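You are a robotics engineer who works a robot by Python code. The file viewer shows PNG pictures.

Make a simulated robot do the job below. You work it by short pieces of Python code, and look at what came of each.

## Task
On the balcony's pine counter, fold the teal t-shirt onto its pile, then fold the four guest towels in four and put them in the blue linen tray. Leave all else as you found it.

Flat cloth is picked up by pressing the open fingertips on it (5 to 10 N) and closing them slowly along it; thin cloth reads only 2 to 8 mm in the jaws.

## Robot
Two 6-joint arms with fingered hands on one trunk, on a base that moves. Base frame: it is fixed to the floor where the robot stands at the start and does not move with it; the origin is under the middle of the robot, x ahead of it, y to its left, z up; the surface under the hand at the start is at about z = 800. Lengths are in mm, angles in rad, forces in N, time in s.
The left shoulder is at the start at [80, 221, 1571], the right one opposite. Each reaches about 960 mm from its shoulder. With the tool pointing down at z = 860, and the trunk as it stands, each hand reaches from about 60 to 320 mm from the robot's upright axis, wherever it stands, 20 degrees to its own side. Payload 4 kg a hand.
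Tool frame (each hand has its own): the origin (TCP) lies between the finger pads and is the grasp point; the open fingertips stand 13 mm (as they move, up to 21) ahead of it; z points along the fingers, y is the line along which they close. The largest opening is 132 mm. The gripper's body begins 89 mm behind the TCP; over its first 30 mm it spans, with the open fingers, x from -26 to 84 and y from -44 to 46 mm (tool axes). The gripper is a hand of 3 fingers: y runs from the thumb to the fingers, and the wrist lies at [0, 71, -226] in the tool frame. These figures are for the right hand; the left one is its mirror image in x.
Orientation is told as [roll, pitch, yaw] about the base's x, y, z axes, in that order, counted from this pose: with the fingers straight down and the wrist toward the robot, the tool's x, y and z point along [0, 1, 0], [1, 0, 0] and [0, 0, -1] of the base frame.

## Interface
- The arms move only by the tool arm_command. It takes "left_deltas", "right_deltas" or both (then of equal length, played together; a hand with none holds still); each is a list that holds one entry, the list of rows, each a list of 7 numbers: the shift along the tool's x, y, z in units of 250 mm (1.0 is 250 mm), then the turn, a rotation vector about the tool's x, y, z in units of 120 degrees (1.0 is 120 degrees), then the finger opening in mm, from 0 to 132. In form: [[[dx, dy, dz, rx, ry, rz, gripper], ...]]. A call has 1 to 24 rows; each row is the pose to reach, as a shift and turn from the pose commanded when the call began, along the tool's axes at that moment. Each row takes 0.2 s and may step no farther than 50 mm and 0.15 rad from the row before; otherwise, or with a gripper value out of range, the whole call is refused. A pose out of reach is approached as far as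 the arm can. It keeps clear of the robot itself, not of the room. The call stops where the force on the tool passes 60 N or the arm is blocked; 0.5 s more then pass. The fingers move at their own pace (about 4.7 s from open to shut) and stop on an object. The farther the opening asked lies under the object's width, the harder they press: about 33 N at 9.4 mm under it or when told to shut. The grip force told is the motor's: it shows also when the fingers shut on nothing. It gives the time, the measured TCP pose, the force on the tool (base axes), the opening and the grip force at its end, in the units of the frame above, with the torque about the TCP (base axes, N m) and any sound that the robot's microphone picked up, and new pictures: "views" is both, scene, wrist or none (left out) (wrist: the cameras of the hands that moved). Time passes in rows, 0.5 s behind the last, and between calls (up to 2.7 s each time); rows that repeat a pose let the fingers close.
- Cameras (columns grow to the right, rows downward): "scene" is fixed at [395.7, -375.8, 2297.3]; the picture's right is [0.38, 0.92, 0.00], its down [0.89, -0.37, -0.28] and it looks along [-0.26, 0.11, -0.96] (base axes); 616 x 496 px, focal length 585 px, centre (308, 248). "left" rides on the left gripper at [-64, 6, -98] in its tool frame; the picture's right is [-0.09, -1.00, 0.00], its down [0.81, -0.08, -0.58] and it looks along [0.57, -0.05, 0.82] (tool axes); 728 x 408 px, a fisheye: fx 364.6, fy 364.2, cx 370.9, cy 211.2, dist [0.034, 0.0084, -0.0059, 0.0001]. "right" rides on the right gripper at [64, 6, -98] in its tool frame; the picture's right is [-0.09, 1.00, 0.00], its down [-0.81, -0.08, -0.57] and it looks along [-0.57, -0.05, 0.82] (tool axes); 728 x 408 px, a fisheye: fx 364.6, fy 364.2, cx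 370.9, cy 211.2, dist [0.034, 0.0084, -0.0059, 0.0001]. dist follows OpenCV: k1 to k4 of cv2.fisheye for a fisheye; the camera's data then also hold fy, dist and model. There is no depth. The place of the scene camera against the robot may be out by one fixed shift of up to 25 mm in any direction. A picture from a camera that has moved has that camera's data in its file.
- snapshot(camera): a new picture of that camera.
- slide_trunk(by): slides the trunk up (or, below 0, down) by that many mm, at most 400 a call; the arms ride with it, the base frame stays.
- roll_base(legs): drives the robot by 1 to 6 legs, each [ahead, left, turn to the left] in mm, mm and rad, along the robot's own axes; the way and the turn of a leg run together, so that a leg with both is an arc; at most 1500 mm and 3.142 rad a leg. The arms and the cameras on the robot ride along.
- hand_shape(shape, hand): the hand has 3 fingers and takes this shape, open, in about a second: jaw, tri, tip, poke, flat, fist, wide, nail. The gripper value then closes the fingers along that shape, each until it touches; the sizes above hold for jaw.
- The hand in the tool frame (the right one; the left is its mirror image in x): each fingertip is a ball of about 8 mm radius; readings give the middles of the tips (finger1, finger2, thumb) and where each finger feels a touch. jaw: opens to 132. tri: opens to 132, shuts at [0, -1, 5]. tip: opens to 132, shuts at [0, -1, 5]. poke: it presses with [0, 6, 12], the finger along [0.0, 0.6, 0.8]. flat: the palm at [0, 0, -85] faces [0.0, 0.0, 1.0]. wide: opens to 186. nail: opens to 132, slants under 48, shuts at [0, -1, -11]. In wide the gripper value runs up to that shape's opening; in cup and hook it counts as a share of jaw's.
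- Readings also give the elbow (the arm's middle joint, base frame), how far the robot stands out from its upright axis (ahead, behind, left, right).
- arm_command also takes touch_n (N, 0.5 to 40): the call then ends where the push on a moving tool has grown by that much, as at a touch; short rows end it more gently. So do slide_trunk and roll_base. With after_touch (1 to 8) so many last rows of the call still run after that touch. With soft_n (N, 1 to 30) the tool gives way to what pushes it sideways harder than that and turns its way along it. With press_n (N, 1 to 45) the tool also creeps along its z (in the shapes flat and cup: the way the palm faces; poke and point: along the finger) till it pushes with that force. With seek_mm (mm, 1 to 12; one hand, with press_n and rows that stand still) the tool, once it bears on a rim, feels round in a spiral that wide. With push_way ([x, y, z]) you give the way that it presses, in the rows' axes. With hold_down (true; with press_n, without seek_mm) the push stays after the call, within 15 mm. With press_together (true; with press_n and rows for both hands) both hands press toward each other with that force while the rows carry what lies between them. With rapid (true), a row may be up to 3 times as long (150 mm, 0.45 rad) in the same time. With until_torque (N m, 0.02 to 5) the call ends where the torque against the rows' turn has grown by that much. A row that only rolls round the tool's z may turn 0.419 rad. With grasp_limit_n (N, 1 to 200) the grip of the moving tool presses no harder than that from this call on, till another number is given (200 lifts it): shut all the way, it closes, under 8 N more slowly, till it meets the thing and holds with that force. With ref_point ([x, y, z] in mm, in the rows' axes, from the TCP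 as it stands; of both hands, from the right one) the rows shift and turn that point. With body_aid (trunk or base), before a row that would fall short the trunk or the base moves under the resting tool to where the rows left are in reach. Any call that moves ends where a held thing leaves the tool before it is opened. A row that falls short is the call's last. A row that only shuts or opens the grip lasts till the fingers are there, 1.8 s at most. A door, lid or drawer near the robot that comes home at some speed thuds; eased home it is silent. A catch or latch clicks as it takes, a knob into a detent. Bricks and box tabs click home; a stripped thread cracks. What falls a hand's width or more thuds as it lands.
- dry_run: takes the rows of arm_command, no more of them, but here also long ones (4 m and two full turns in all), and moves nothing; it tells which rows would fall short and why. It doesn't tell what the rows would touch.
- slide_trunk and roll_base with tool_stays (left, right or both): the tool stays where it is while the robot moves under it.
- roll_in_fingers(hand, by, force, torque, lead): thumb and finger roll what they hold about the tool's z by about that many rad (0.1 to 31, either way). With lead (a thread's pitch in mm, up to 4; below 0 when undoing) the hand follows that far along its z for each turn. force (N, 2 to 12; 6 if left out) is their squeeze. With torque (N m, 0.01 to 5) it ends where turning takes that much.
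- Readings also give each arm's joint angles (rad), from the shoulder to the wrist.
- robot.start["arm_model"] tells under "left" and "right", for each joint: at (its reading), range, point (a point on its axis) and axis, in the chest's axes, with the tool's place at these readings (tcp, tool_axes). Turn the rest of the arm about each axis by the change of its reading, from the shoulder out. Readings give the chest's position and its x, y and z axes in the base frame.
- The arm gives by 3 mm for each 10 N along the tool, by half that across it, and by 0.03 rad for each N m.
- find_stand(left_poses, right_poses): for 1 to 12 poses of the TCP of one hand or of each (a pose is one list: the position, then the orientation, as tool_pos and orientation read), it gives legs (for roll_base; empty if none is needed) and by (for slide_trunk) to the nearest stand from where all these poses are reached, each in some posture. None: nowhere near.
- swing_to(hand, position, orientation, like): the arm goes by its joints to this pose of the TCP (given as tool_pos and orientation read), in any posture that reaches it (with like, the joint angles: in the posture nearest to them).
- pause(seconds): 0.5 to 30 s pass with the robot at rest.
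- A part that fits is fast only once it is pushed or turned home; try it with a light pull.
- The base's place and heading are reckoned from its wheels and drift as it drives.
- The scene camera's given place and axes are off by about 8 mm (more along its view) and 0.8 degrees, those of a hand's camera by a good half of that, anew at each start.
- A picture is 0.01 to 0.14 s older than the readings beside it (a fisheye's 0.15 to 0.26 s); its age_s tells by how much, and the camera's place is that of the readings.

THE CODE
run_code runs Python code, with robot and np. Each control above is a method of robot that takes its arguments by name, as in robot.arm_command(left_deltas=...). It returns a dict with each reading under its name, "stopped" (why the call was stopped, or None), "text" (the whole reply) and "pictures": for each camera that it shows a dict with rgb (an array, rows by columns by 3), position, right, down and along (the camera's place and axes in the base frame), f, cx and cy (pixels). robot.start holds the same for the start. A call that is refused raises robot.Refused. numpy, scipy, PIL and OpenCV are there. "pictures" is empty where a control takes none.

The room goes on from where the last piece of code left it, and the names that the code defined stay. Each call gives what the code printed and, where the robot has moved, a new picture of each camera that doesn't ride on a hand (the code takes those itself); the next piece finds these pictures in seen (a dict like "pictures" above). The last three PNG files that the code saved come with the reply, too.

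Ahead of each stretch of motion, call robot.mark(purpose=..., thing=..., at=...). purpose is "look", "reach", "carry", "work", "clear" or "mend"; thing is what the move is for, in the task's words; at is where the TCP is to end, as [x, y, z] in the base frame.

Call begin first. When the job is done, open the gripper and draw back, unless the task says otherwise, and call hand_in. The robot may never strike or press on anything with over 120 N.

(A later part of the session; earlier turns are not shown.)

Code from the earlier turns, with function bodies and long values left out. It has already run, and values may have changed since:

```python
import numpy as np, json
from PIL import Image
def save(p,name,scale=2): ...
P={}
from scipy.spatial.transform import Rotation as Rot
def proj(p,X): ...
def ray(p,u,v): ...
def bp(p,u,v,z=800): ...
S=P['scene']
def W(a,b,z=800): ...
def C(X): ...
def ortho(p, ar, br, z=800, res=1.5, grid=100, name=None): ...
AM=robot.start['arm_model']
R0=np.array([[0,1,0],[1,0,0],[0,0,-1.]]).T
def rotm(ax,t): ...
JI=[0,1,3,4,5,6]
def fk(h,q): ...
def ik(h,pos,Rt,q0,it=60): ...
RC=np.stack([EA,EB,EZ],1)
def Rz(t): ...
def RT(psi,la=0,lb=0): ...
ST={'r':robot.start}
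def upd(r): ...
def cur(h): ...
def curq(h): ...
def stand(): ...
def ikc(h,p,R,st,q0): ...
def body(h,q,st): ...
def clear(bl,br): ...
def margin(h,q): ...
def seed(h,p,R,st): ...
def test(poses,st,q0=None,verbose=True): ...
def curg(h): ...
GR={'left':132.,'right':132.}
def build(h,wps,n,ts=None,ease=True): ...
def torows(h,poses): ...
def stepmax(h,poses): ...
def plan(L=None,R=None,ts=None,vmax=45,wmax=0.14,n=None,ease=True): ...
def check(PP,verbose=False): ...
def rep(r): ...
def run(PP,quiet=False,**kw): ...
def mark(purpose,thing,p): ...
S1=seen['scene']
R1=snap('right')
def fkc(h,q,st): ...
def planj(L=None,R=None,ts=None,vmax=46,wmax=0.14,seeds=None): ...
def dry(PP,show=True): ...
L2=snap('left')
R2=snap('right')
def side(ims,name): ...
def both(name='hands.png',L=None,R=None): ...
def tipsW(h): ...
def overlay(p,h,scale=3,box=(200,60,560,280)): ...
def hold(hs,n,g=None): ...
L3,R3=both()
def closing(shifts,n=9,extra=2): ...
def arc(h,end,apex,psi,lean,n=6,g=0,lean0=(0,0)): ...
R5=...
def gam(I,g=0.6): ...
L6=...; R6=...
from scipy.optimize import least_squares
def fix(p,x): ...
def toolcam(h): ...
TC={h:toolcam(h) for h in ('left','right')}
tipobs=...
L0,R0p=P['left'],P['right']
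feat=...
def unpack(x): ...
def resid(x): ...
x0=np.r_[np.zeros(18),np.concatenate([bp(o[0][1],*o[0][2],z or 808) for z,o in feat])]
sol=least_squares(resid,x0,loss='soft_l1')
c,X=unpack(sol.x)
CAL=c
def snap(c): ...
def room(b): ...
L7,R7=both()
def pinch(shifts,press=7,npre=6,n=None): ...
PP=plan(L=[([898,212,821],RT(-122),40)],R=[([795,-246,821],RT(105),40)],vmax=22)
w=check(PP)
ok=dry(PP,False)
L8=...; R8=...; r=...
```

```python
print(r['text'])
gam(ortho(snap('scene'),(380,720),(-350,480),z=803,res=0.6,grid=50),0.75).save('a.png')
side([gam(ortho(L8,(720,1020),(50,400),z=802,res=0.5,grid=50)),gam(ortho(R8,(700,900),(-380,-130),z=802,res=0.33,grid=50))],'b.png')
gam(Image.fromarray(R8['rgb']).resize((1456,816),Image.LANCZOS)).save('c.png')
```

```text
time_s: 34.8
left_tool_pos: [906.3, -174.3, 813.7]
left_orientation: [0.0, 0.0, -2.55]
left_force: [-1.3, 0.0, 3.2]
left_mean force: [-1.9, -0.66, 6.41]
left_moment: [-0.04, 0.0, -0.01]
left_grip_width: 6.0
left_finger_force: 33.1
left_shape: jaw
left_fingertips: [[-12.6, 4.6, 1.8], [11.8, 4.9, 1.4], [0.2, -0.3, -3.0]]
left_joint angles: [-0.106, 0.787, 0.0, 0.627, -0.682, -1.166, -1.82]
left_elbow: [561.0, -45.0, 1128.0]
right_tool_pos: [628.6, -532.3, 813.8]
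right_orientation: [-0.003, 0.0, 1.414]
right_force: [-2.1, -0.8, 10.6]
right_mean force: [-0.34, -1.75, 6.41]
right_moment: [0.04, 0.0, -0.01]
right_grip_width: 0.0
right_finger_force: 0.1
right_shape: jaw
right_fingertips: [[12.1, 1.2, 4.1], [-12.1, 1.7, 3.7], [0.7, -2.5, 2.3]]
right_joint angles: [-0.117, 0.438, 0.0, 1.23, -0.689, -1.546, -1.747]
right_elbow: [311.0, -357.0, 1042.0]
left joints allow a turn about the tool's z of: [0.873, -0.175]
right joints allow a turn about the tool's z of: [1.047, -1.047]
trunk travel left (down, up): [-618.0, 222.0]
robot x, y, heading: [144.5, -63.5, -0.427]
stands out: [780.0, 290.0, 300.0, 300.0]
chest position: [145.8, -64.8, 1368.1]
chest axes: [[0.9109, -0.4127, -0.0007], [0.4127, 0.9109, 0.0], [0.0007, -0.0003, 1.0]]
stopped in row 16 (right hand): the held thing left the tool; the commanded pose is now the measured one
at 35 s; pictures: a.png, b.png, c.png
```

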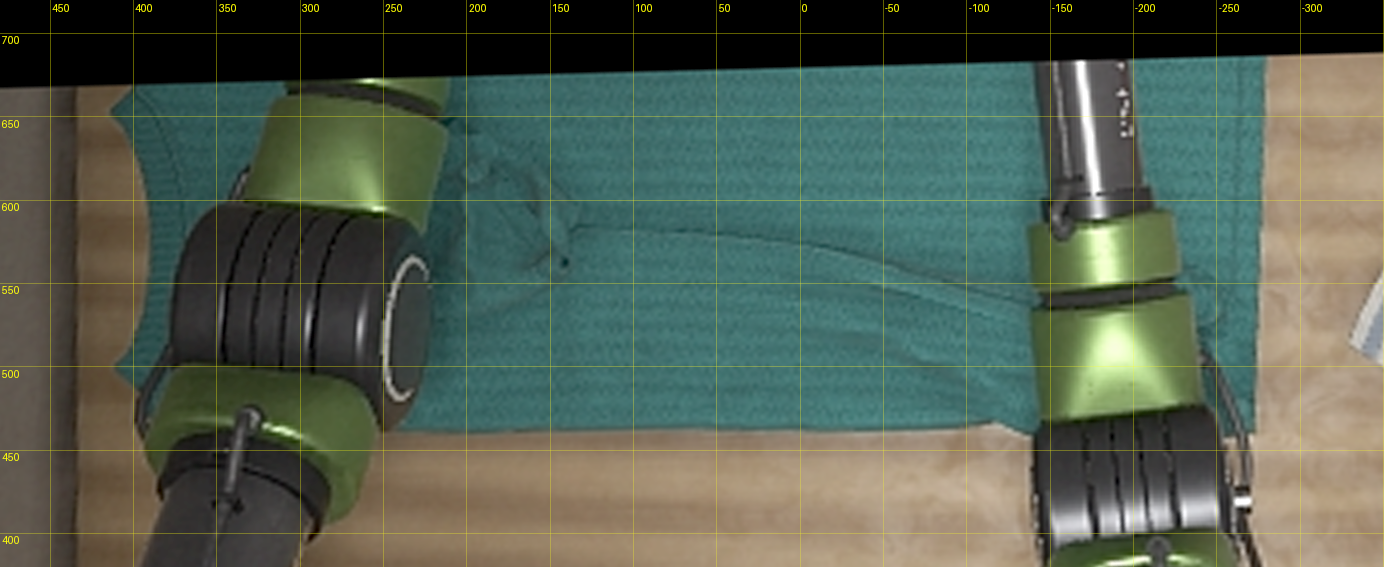

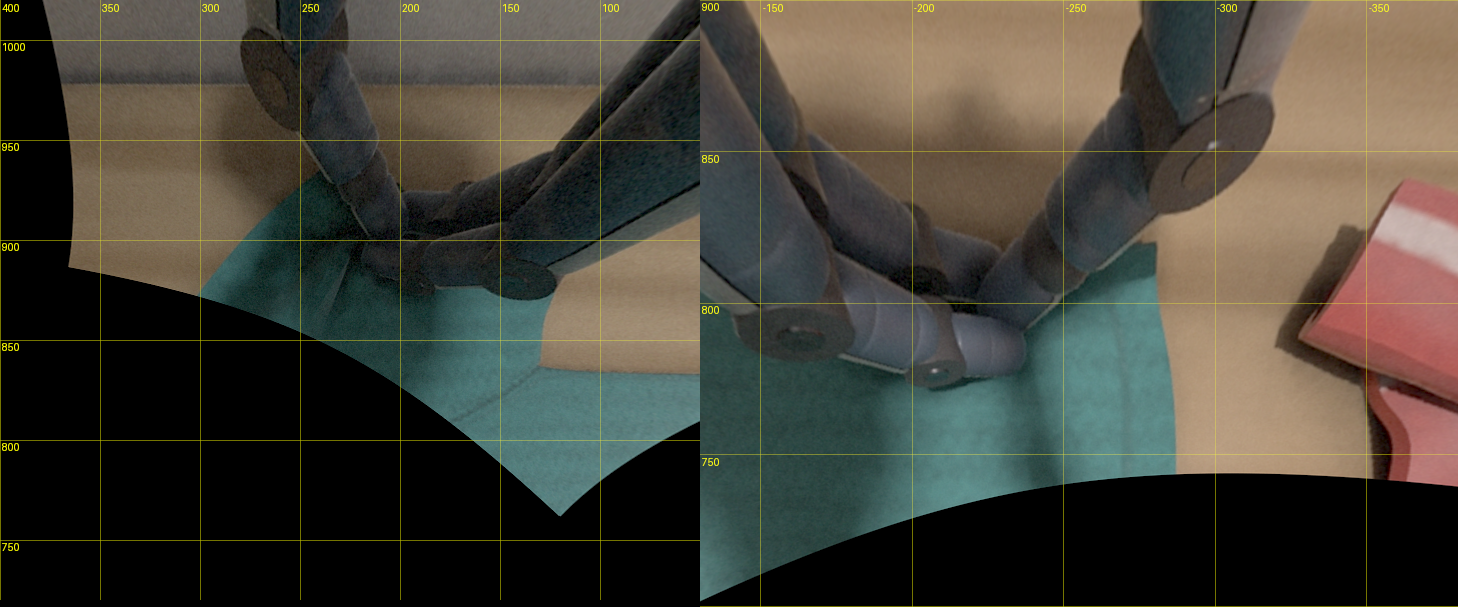

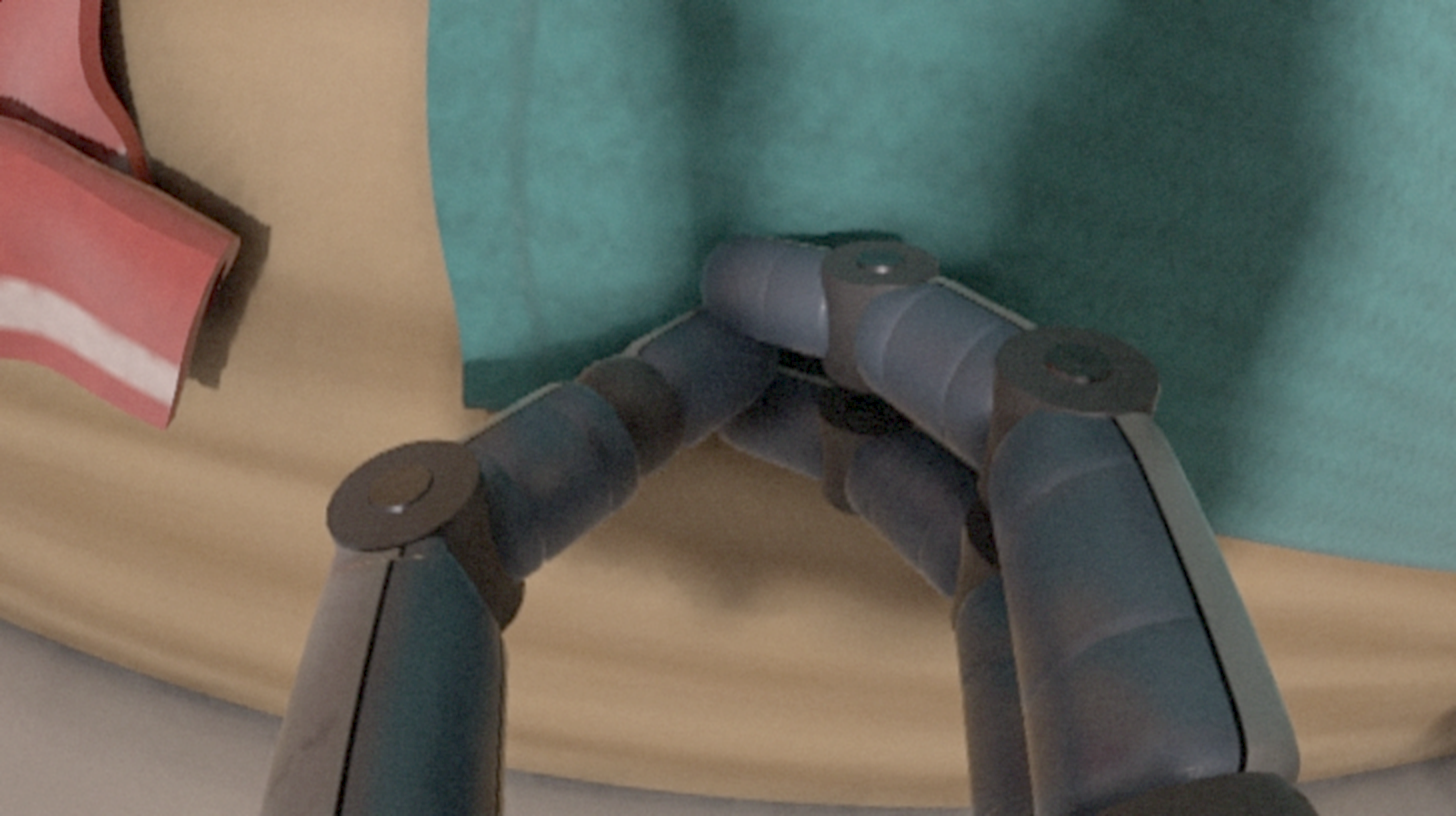

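```python
def RP(psi,t=2.0,la=0,lb=0):
    return RT(psi,la-t*np.cos(np.radians(psi)),lb-t*np.sin(np.radians(psi)))
mark('mend','teal t-shirt',[793,-231,816])
pr,Rr=cur('right'); GR['right']=0
PP=plan(R=[(pr+[0,0,11],Rr,55),([793,-231,825],RP(105),55),([793,-231,820],RP(105),55)],ts=[2,8,10],n=10,ease=False)
r=run(PP); print(r['right_fingertips'])
r=run(hold(['right'],6),press_n=8); print(r['right_fingertips'],r['right_moment'])
R9=snap('right')
r=run(closing({'right':(-4,17)},n=12),press_n=8); print(r['right_fingertips'])
R10=snap('right'); both(L=R9,R=R10)
```

```text
t=37.2 stopped=None
  l p=[899.1 210.9 813.6] psi=-122 z=[ 0.  0. -1.] F=[-1.4 -0.2  3.1] w=6.0 gf=33.2
  r p=[ 792.2 -231.   816.7] psi=105 z=[-0.01  0.03 -1.  ] F=[0.5 0.3 2. ] w=55.5 gf=0.0 {"right joints allow a turn about the tool's z of": [0.873, -1.047]}
[[11.8, 35.9, 4.9], [-12.1, 36.2, 4.5], [0.0, -37.0, 3.3]]
t=38.6 stopped=None
  l p=[898.8 211.  813.7] psi=-122 z=[ 0.  0. -1.] F=[-0.9 -0.5  2.7] w=6.0 gf=33.2
  r p=[ 792.4 -230.8  816.3] psi=105 z=[-0.01  0.02 -1.  ] F=[-1.1 -0.6  8.6] w=55.2 gf=0.1 {'left_mean force': [-1.1, 0.01, 2.88], 'right_mean force': [-0.71, -0.28, 6.51], "right joints allow a turn about the tool's z of": [1.047, -1.047]}
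[[11.8, 35.9, 4.9], [-12.1, 36.2, 4.5], [-0.2, -36.2, 4.2]] [-0.3, 0.04, -0.05]
t=41.8 stopped=None
  l p=[898.6 210.9 813.8] psi=-122 z=[ 0.  0. -1.] F=[-0.5 -0.1  2.6] w=6.0 gf=32.8
  r p=[ 789.2 -213.9  811.6] psi=105 z=[-0.01  0.03 -1.  ] F=[ 0.3 -2.8  8.3] w=14.7 gf=33.2 {'left_mean force': [-0.81, 0.35, 2.7], 'right_mean force': [-0.84, -2.78, 8.0], "right joints allow a turn about the tool's z of": [1.047, -1.222]}
[[12.6, 7.6, 0.3], [-11.8, 6.8, 2.2], [0.1, -7.0, -1.2]]
at 42 s; pictures: scene, hands.png
```

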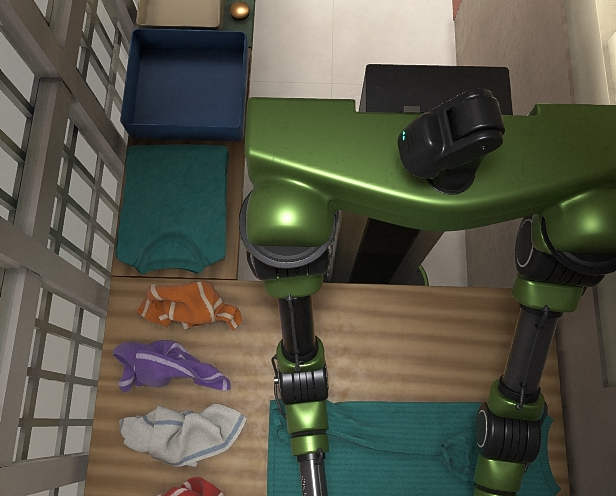

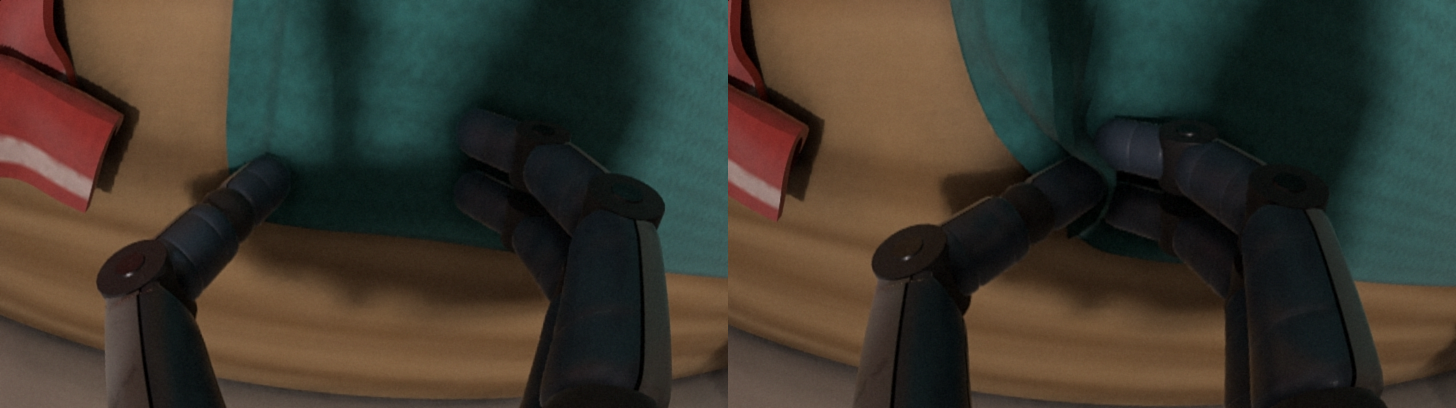

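```python
def cmdpose(h):
    p,R=cur(h); F=RC.T@np.array(ST['r'][h+'_force']); fz=F@R[:,2]
    if np.linalg.norm(F)<2: return p,R
    return p-(0.3*fz*R[:,2]+0.15*(F-fz*R[:,2])),R
def torows(h,poses,comp=True):
    p0,R_=cmdpose(h) if (comp and not PRESS[0]) else cur(h); rows=[]
    for p,R,g in poses:
        rows.append([*map(float,R_.T@(p-p0)/250),*map(float,Rot.from_matrix(R_.T@R).as_rotvec()/np.radians(120)),float(g)])
    return rows
PRESS=[False]
def run(PP,quiet=False,**kw):
    n=len(next(iter(PP.values()))); k=int(np.ceil(n/24)); PRESS[0]='press_n' in kw
    for ch in np.array_split(np.arange(n),k):
        a={h+'_deltas':[torows(h,[PP[h][i] for i in ch])] for h in PP}
        r=upd(robot.arm_command(**a,**kw))
        for h in PP: GR[h]=PP[h][ch[-1]][2]
        if r['stopped']: break
    PRESS[0]=False
    if not quiet: rep(r)
    return r
def rep(r):
    s=f"t={r.get('time_s')} stopped={r['stopped']}"
    for h in ('left','right'):
        p,R=cur(h); s+=f"\n  {h[0]} p={p.round(1)} psi={np.degrees(np.arctan2(R[1,1],R[0,1])):.0f} z={R[:,2].round(2)} F={(RC.T@np.array(r[h+'_force'])).round(1)} w={r[h+'_grip_width']} gf={r[h+'_finger_force']}"
    ex={k:v for k,v in r.items() if k not in robot.start and k!='pictures' and 'allow' not in k and 'mean force' not in k}
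    print(s,ex if ex else '')
gam(ortho(snap('scene'),(380,720),(-350,480),z=803,res=0.6,grid=50),0.75).save('a.png')
gam(ortho(snap('left'),(720,1020),(-100,400),z=802,res=0.5,grid=50)).save('b.png')
```

```text
at 42 s; pictures: a.png, b.png
```

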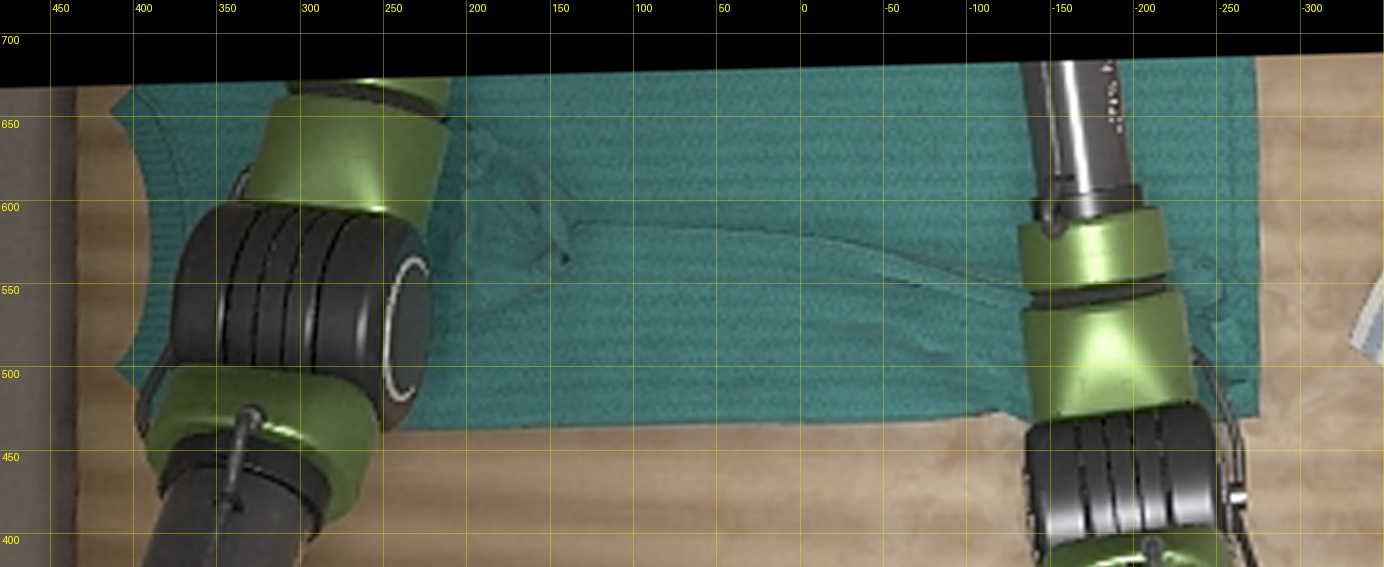

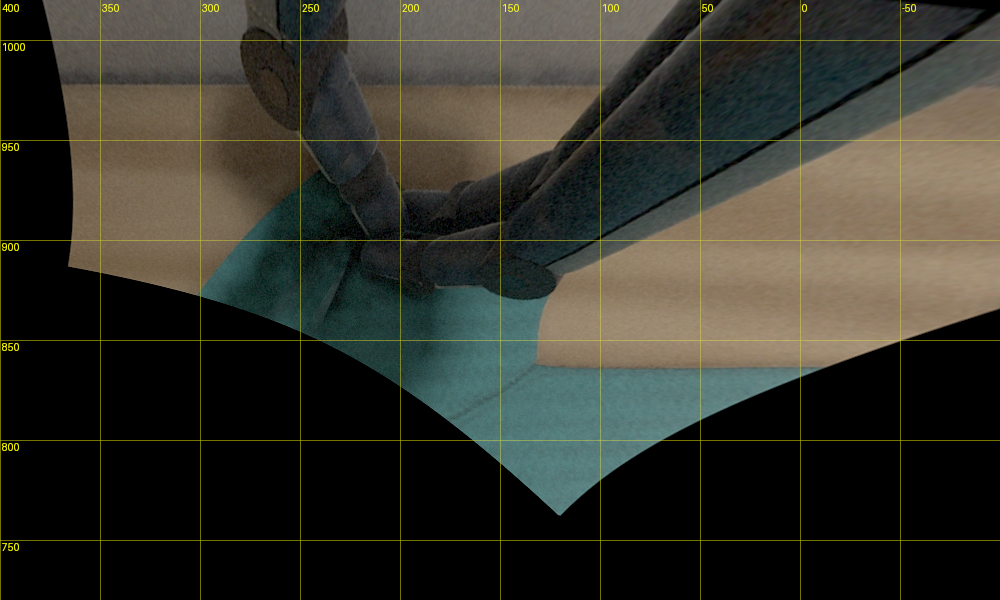

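```python
mark('work','teal t-shirt',[566,211,834])
PP=plan(L=arc('left',[566,211,834],135,-122,(-35,0),n=8),R=arc('right',[680,-216,829],44,105,(-35,0),n=8),n=24)
w=check(PP); ok=dry(PP,False)
if ok and w['e']<1:
    r=run(PP); L11,R11=both()
    side([gam(ortho(L11,(520,920),(-20,440),z=804,res=0.65,grid=50)),gam(ortho(R11,(520,920),(-400,60),z=804,res=0.65,grid=50))],'b.png')
```

```text
rows 24 {'e': 0.29, 'clr': 189.03, 'm': 0.25, 'L': 97.0, 'B': 31.0, 'W': 416.0, 'Z': 51.0, 'dq': 0.14} {'left': array([-0.4, -0.5,  2.1, -1.1, -1.1, -1.3]), 'right': array([-0.2, -0.2,  1.9, -0.9, -1.2, -1.3])}
t=45.8 stopped=stopped in row 19 (left hand): the held thing left the tool; the commanded pose is now the measured one
  l p=[594.5 211.7 909.5] psi=-119 z=[ 0.48 -0.   -0.88] F=[-0.4 -1.1  0.1] w=0.0 gf=20.2
  r p=[ 688.7 -214.8  852.2] psi=103 z=[ 0.47  0.   -0.88] F=[-0.1  0.6  0.6] w=10.5 gf=32.8 {'stopped in row 19 (left hand)': 'the held thing left the tool; the commanded pose is now the measured one'}
at 46 s; pictures: scene, hands.png, b.png
```

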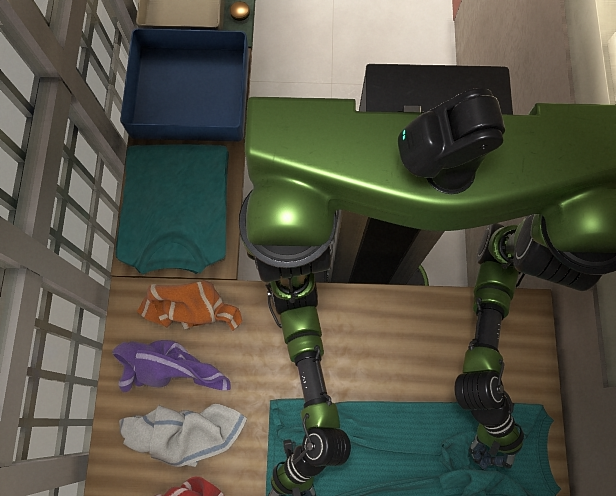

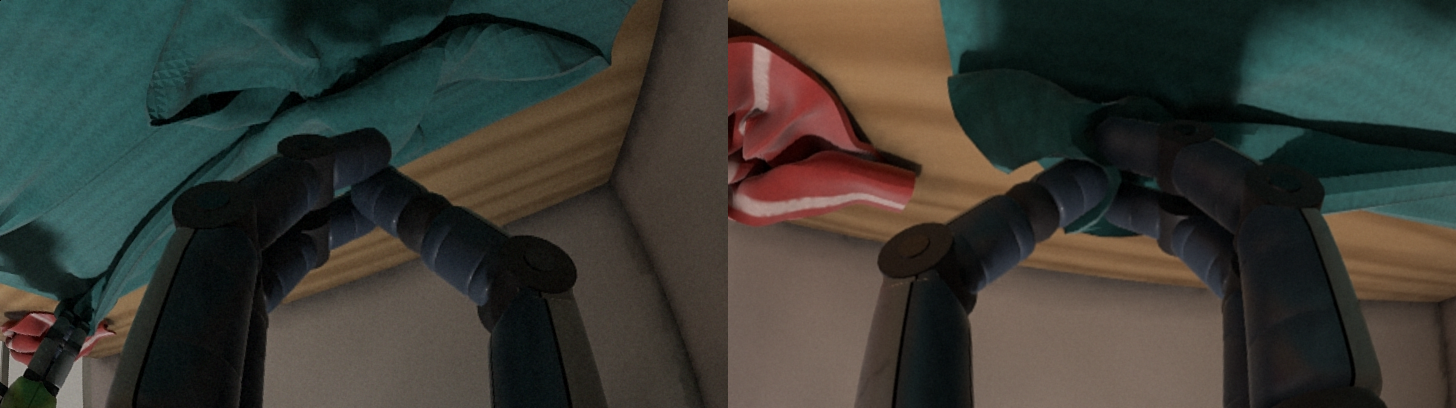

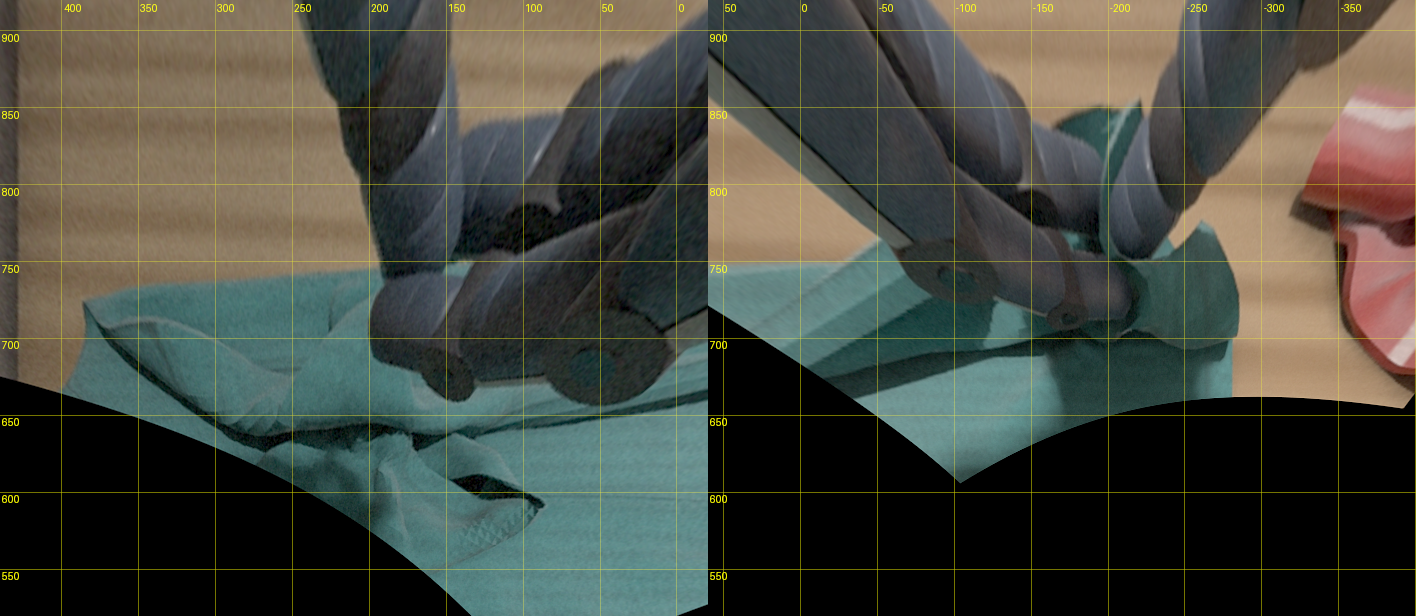

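```python
def big(p,name,box=None,s=2,g=0.6):
    I=Image.fromarray(p['rgb']); 
    if box: I=I.crop(box)
    I=gam(I.resize((int(I.width*s),int(I.height*s)),Image.LANCZOS),g); 
    if name: I.save(name)
    return I
def snapavg(c,n=3):
    ps=[snap(c) for i in range(n)]; p=dict(ps[0]); p['rgb']=np.mean([q['rgb'] for q in ps],0).round().astype(np.uint8); return p
L11=snapavg('left')
big(L11,'a.png',(0,0,728,340),2.2)
gam(ortho(snapavg('scene'),(420,720),(-350,480),z=803,res=0.6,grid=50),0.75).save('b.png')
```

```text
at 46 s; pictures: a.png, b.png
```

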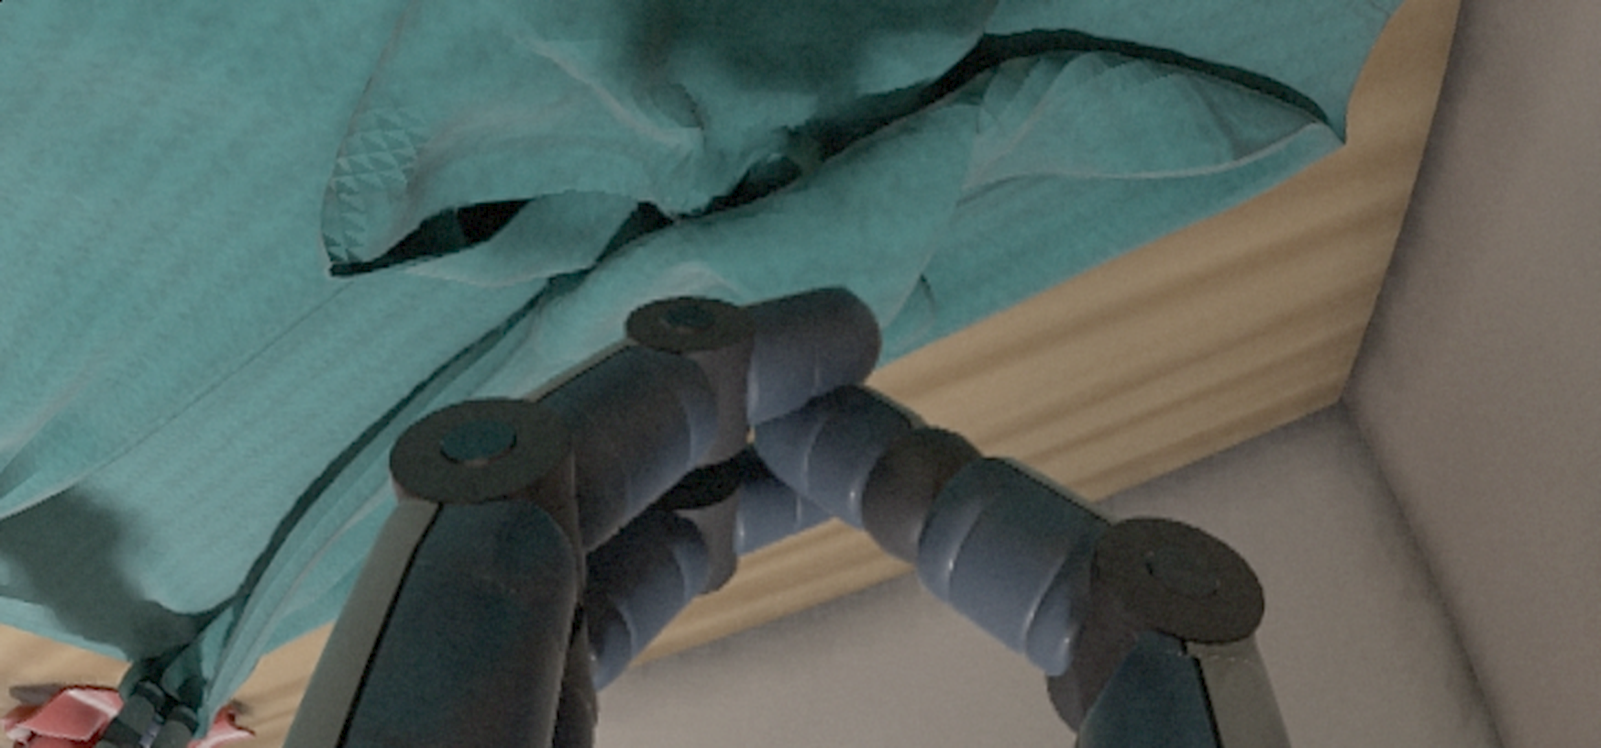

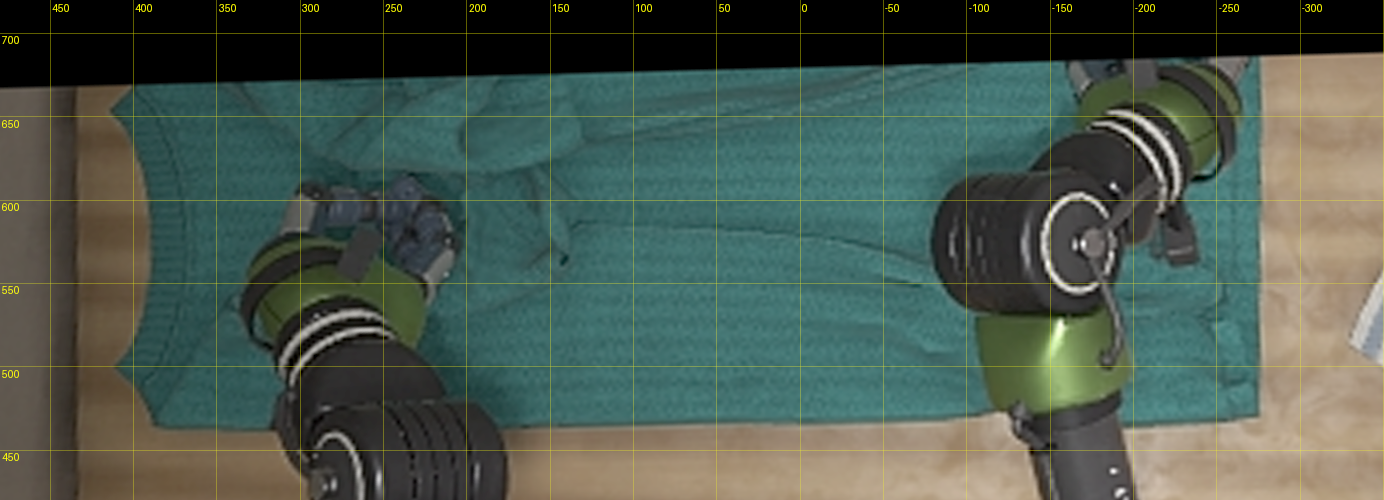

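```python
def evalposes(poses,st,q0=None):
    q=dict(q0) if q0 else {}; w=dict(e=0,m=9,clr=1e9,L=1e9,B=1e9,W=1e9,Z=1e9)
    for P_ in poses:
        B={}
        for h,(p,R) in P_.items():
            if h in q: q[h],e=ikc(h,p,R,st,q[h])
            else: q[h],e=seed(h,p,R,st)
            B[h]=body(h,q[h],st); w['e']=max(w['e'],e); w['m']=min(w['m'],margin(h,q[h]))
            for k,v in room(B[h]).items(): w[k]=min(w[k],v)
        if len(B)==2: w['clr']=min(w['clr'],clear(B['left'],B['right']))
    return {k:round(float(v),2) for k,v in w.items()}
def half(psL,psR,lL,lR,n=8):
    out=[]
    for k in range(n+1):
        t=np.pi*k/n; s=(1-np.cos(t))/2; u=k/n; b=-250+605*s; z=816+25*s+200*np.sin(t)
        out.append({'left':([705,b,z],RT(psL[0]+(psL[1]-psL[0])*u,lL[0]*u,lL[1]*u)),'right':([500,b,z],RT(psR[0]+(psR[1]-psR[0])*u,lR[0]*u,lR[1]*u))})
    return out
for st in [(161,0,0,1368),(161,0,0,1420),(185,0,0,1450),(161,0,15,1400),(161,40,0,1400)]:
    for lL,lR in [((0,-10),(0,-45)),((0,-10),(0,-60)),((10,-5),(15,-60))]:
        print(st,lL,lR,evalposes(half((-170,-150),(155,165),lL,lR),st))
test(half((-170,-150),(155,165),(0,-10),(0,-60)),(161,0,0,1420))
```

```text
(161, 0, 0, 1368) (0, -10) (0, -45) {'e': 16.58, 'm': 0.0, 'clr': -75.79, 'L': 20.0, 'B': 222.0, 'W': 366.0, 'Z': 45.0}
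(161, 0, 0, 1368) (0, -10) (0, -60) {'e': 24.56, 'm': 0.0, 'clr': -56.49, 'L': 20.0, 'B': 222.0, 'W': 366.0, 'Z': 13.0}
(161, 0, 0, 1368) (10, -5) (15, -60) {'e': 6.62, 'm': 0.0, 'clr': -57.26, 'L': 10.0, 'B': 203.0, 'W': 366.0, 'Z': 16.0}
(161, 0, 0, 1420) (0, -10) (0, -45) {'e': 594.67, 'm': 0.0, 'clr': -72.17, 'L': 6.0, 'B': 163.0, 'W': 269.0, 'Z': 45.0}
(161, 0, 0, 1420) (0, -10) (0, -60) {'e': 594.67, 'm': 0.0, 'clr': -44.11, 'L': 6.0, 'B': 163.0, 'W': 269.0, 'Z': 13.0}
(161, 0, 0, 1420) (10, -5) (15, -60) {'e': 299.66, 'm': 0.0, 'clr': -40.29, 'L': -6.0, 'B': 143.0, 'W': 359.0, 'Z': 16.0}
(185, 0, 0, 1450) (0, -10) (0, -45) {'e': 532.17, 'm': 0.0, 'clr': -66.25, 'L': 6.0, 'B': 158.0, 'W': 259.0, 'Z': 45.0}
(185, 0, 0, 1450) (0, -10) (0, -60) {'e': 532.17, 'm': 0.0, 'clr': -39.64, 'L': 6.0, 'B': 158.0, 'W': 259.0, 'Z': 13.0}
(185, 0, 0, 1450) (10, -5) (15, -60) {'e': 579.85, 'm': 0.0, 'clr': -31.44, 'L': -6.0, 'B': 152.0, 'W': 264.0, 'Z': 16.0}
(161, 0, 15, 1400) (0, -10) (0, -45) {'e': 544.89, 'm': 0.0, 'clr': -63.31, 'L': 6.0, 'B': 190.0, 'W': 330.0, 'Z': 45.0}
(161, 0, 15, 1400) (0, -10) (0, -60) {'e': 544.89, 'm': 0.0, 'clr': -41.1, 'L': 6.0, 'B': 190.0, 'W': 330.0, 'Z': 13.0}
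(161, 0, 15, 1400) (10, -5) (15, -60) {'e': 696.62, 'm': 0.0, 'clr': -33.92, 'L': -6.0, 'B': 181.0, 'W': 349.0, 'Z': 16.0}
(161, 40, 0, 1400) (0, -10) (0, -45) {'e': 28.5, 'm': 0.0, 'clr': -54.51, 'L': 20.0, 'B': 222.0, 'W': 367.0, 'Z': 45.0}
(161, 40, 0, 1400) (0, -10) (0, -60) {'e': 28.5, 'm': 0.0, 'clr': -33.27, 'L': 20.0, 'B': 222.0, 'W': 367.0, 'Z': 13.0}
(161, 40, 0, 1400) (10, -5) (15, -60) {'e': 28.5, 'm': 0.0, 'clr': -32.87, 'L': 10.0, 'B': 203.0, 'W': 367.0, 'Z': 16.0}
l [ 705 -250  816] e=11 q=[-0.9  1.   0.  -0.8 -0.8 -1.6] m=0.00 {'L': 159, 'B': 230, 'W': 386, 'Z': 86} | r [ 500 -250  816] e=0 q=[ 0.  -0.5  2.1 -0.3 -1.  -2.6] m=0.40 {'L': 596, 'B': 427, 'W': 366, 'Z': 81} | clr 49
l [ 705 -227  893] e=595 q=[-1.   1.4  0.1 -1.6 -2.   3. ] m=0.00 {'L': 159, 'B': 238, 'W': 269, 'Z': 462} | r [ 500 -227  893] e=0 q=[ 0.  -0.5  2.3 -0.1 -1.2 -2.7] m=0.24 {'L': 595, 'B': 427, 'W': 376, 'Z': 158} | clr 119
l [ 705 -161  961] e=249 q=[-0.8  0.7  1.1 -0.6 -1.5  3. ] m=0.00 {'L': 159, 'B': 163, 'W': 420, 'Z': 259} | r [ 500 -161  961] e=0 q=[-0.1 -0.4  2.5 -0.1 -1.4 -2.5] m=0.08 {'L': 570, 'B': 427, 'W': 409, 'Z': 207} | clr 45
l [ 705  -63 1008] e=198 q=[-0.7  0.5  1.5 -0.6 -1.6  3. ] m=0.00 {'L': 159, 'B': 191, 'W': 527, 'Z': 261} | r [ 500  -63 1008] e=0 q=[-0.4 -0.3  2.5 -0.2 -1.6 -2.3] m=0.03 {'L': 481, 'B': 427, 'W': 391, 'Z': 194} | clr 21
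l [ 705   52 1028] e=156 q=[-0.5  0.4  1.8 -0.6 -1.7  3. ] m=0.00 {'L': 159, 'B': 205, 'W': 643, 'Z': 230} | r [ 500   52 1028] e=0 q=[-0.7 -0.2  2.4 -0.3 -1.6 -2. ] m=0.14 {'L': 368, 'B': 427, 'W': 412, 'Z': 187} | clr -8
l [ 705  168 1018] e=124 q=[-0.3  0.3  2.  -0.5 -1.6  3. ] m=0.00 {'L': 159, 'B': 213, 'W': 755, 'Z': 211} | r [ 500  168 1018] e=0 q=[-0.9 -0.   2.2 -0.3 -1.5 -1.7] m=0.36 {'L': 255, 'B': 427, 'W': 425, 'Z': 188} | clr -35
l [705 266 979] e=103 q=[-0.   0.2  2.  -0.4 -1.5  3. ] m=0.00 {'L': 88, 'B': 216, 'W': 847, 'Z': 200} | r [500 266 979] e=0 q=[-1.1  0.1  1.9 -0.4 -1.2 -1.5] m=0.64 {'L': 160, 'B': 427, 'W': 425, 'Z': 183} | clr -44
l [705 332 917] e=99 q=[ 0.1  0.1  1.8 -0.4 -1.3  3. ] m=0.00 {'L': 26, 'B': 218, 'W': 867, 'Z': 189} | r [500 332 917] e=0 q=[-1.1  0.1  1.6 -0.4 -0.9 -1.3] m=0.76 {'L': 96, 'B': 427, 'W': 425, 'Z': 105} | clr -38
l [705 355 841] e=121 q=[ 0.1  0.1  1.6 -0.4 -1.1  3. ] m=0.00 {'L': 6, 'B': 214, 'W': 867, 'Z': 116} | r [500 355 841] e=0 q=[-1.1  0.2  1.3 -0.6 -0.5 -1. ] m=0.76 {'L': 75, 'B': 427, 'W': 425, 'Z': 13} | clr -16
at 46 s; pictures: none, as the robot has not moved
```

```python
def half2(psL,psR,lL,lR,bend=275):
    pts=[(-255,816,0),(-250,900,.05),(-225,1000,.15),(-170,1060,.3),(-70,1070,.45),(40,1045,.6),(140,990,.75),(bend-50,915,.9),(bend,840,1)]
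    return [{'left':([705,b,z],RT(psL[0]+(psL[1]-psL[0])*u,lL[0]*u,lL[1]*u)),'right':([505,b+20-55*u,z],RT(psR[0]+(psR[1]-psR[0])*u,lR[0]*u-15*np.sin(np.pi*u**.6),lR[1]*u))} for b,z,u in pts]
for st in [(175,70,-20,1368),(175,70,-20,1420),(175,70,-20,1460),(160,60,-30,1450),(160,60,-30,1490)]:
    for lL,lR in [((0,0),(0,-20)),((0,10),(0,-35))]:
        print(st,lL,lR,evalposes(half2((-170,-150),(-110,-100),lL,lR),st))
test(half2((-170,-150),(-110,-100),(0,10),(0,-25)),(175,70,-20,1440))
```

```text
(175, 70, -20, 1368) (0, 0) (0, -20) {'e': 16.43, 'm': 0.0, 'clr': -21.66, 'L': 81.0, 'B': 222.0, 'W': 337.0, 'Z': 81.0}
(175, 70, -20, 1368) (0, 10) (0, -35) {'e': 10.99, 'm': 0.0, 'clr': 10.92, 'L': 63.0, 'B': 222.0, 'W': 334.0, 'Z': 81.0}
(175, 70, -20, 1420) (0, 0) (0, -20) {'e': 0.29, 'm': 0.05, 'clr': -4.81, 'L': 81.0, 'B': 222.0, 'W': 337.0, 'Z': 81.0}
(175, 70, -20, 1420) (0, 10) (0, -35) {'e': 0.27, 'm': 0.06, 'clr': 33.12, 'L': 63.0, 'B': 222.0, 'W': 334.0, 'Z': 81.0}
(175, 70, -20, 1460) (0, 0) (0, -20) {'e': 13.44, 'm': 0.13, 'clr': 4.0, 'L': 81.0, 'B': 222.0, 'W': 337.0, 'Z': 81.0}
(175, 70, -20, 1460) (0, 10) (0, -35) {'e': 13.44, 'm': 0.12, 'clr': 34.61, 'L': 63.0, 'B': 222.0, 'W': 334.0, 'Z': 81.0}
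(160, 60, -30, 1450) (0, 0) (0, -20) {'e': 0.27, 'm': 0.14, 'clr': -10.87, 'L': 81.0, 'B': 222.0, 'W': 337.0, 'Z': 81.0}
(160, 60, -30, 1450) (0, 10) (0, -35) {'e': 0.27, 'm': 0.16, 'clr': 24.28, 'L': 63.0, 'B': 222.0, 'W': 334.0, 'Z': 81.0}
(160, 60, -30, 1490) (0, 0) (0, -20) {'e': 0.28, 'm': 0.23, 'clr': 1.1, 'L': 81.0, 'B': 222.0, 'W': 337.0, 'Z': 81.0}
(160, 60, -30, 1490) (0, 10) (0, -35) {'e': 0.25, 'm': 0.24, 'clr': 35.64, 'L': 63.0, 'B': 222.0, 'W': 334.0, 'Z': 81.0}
l [ 705 -255  816] e=3 q=[-0.7  0.9  0.1 -0.8 -0.9 -1.5] m=0.05 {'L': 129, 'B': 224, 'W': 376, 'Z': 83} | r [ 505 -235  816] e=0 q=[ 0.1 -0.1  1.7  0.7 -1.7  1.5] m=0.35 {'L': 542, 'B': 381, 'W': 338, 'Z': 81} | clr 37
l [ 705 -250  900] e=557 q=[-0.8  1.2  0.5 -1.5 -2.   2.9] m=0.00 {'L': 129, 'B': 231, 'W': 253, 'Z': 453} | r [ 505 -233  900] e=0 q=[ 0.1 -0.2  2.   0.8 -1.8  1.6] m=0.24 {'L': 533, 'B': 395, 'W': 336, 'Z': 164} | clr 124
l [ 705 -225 1000] e=283 q=[-0.6  0.8  1.  -0.6 -1.5  3. ] m=0.00 {'L': 129, 'B': 147, 'W': 361, 'Z': 305} | r [ 505 -213 1000] e=0 q=[ 0.1 -0.1  2.3  0.9 -1.9  1.8] m=0.11 {'L': 536, 'B': 404, 'W': 345, 'Z': 207} | clr 76
l [ 705 -170 1060] e=247 q=[-0.6  0.7  1.4 -0.6 -1.7  3. ] m=0.00 {'L': 129, 'B': 165, 'W': 436, 'Z': 314} | r [ 505 -166 1060] e=0 q=[ 0.  -0.1  2.4  1.  -1.9  2. ] m=0.09 {'L': 542, 'B': 408, 'W': 378, 'Z': 206} | clr 58
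l [ 705  -70 1070] e=216 q=[-0.4  0.5  1.8 -0.6 -1.8  3. ] m=0.00 {'L': 129, 'B': 183, 'W': 550, 'Z': 267} | r [ 505  -75 1070] e=0 q=[-0.3 -0.1  2.5  0.9 -1.8  2.1] m=0.11 {'L': 487, 'B': 405, 'W': 455, 'Z': 207} | clr 46
l [ 705   40 1045] e=195 q=[-0.2  0.3  2.1 -0.5 -1.8  3. ] m=0.00 {'L': 129, 'B': 195, 'W': 669, 'Z': 231} | r [ 505   27 1045] e=0 q=[-0.6 -0.1  2.4  0.8 -1.5  2.3] m=0.21 {'L': 387, 'B': 399, 'W': 478, 'Z': 207} | clr 31
l [705 140 990] e=180 q=[ 0.   0.1  2.1 -0.4 -1.6  3. ] m=0.00 {'L': 129, 'B': 199, 'W': 776, 'Z': 211} | r [505 119 990] e=0 q=[-0.8 -0.1  2.1  0.8 -1.3  2.3] m=0.44 {'L': 297, 'B': 391, 'W': 482, 'Z': 206} | clr 13
l [705 225 915] e=160 q=[ 0.3 -0.1  2.  -0.2 -1.4  3. ] m=0.00 {'L': 89, 'B': 206, 'W': 868, 'Z': 193} | r [505 196 915] e=0 q=[-0.9 -0.   1.8  0.8 -1.   2.2] m=0.77 {'L': 222, 'B': 382, 'W': 482, 'Z': 171} | clr 16
l [705 275 840] e=143 q=[ 0.4 -0.1  1.9 -0.1 -1.1  3. ] m=0.00 {'L': 36, 'B': 210, 'W': 896, 'Z': 115} | r [505 240 840] e=0 q=[-1.   0.1  1.5  1.  -0.9  2. ] m=0.86 {'L': 179, 'B': 377, 'W': 482, 'Z': 95} | clr 41
at 46 s; pictures: none, as the robot has not moved
```

```python
def ik(h,pos,Rt,q0,it=80):
    m=AM[h]; q=np.array(q0,float); rg=np.array(m['range'])
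    if q[3]<0.5: q[1]-=(0.5-q[3])/2; q[3]=0.5
    for k in range(it):
        p,R,pts,axs=fk(h,q)
        e=np.r_[pos-p,200*Rot.from_matrix(Rt@R.T).as_rotvec()]
        if np.linalg.norm(e)<0.3: break
        J=np.vstack([np.cross(axs,p-pts).T,200*axs.T])
        dq=J.T@np.linalg.solve(J@J.T+(25+0.05*min(e@e,1e4))*np.eye(6),e)
        s=np.abs(dq).max()
        if s>0.2: dq*=0.2/s
        q[JI]+=dq; q=np.clip(q,rg[:,0],rg[:,1]); q[3]=max(q[3],0.2)
    return q,np.linalg.norm(e)
GR['left']=0
mark('work','teal t-shirt',[668,-216,828])
PP=plan(L=[([610,205,930],RT(-135,-10),60)],R=[([668,-216,828],RT(105,-33),0)],n=9)
w=check(PP); ok=dry(PP,False)
if ok and w['e']<1:
    r=run(PP); L12=snapavg('left'); R12=snap('right'); both(L=L12,R=R12)
    big(L12,'a.png',(100,0,728,340),2.2)
    side([gam(ortho(L12,(520,850),(-20,440),z=808,res=0.65,grid=50)),gam(ortho(R12,(520,850),(-400,60),z=804,res=0.65,grid=50))],'b.png')
```

```text
rows 9 {'e': 0.24, 'clr': 201.81, 'm': 0.24, 'L': 130.0, 'B': 269.0, 'W': 415.0, 'Z': 54.0, 'dq': 0.08} {'left': array([-0.2, -0.1,  2.3, -0.6, -1.6, -2.3]), 'right': array([-0.2, -0.2,  1.9, -0.9, -1.3, -1.3])}
t=49.3 stopped=None
  l p=[611.3 205.  929. ] psi=-134 z=[ 0.17 -0.   -0.99] F=[-0.2 -0.4 -0.3] w=60.0 gf=0.1
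  r p=[ 668.3 -216.1  827.6] psi=102 z=[ 0.55 -0.   -0.84] F=[0.1 0.3 0.5] w=10.5 gf=32.3
at 49 s; pictures: scene, hands.png, a.png, b.png
```

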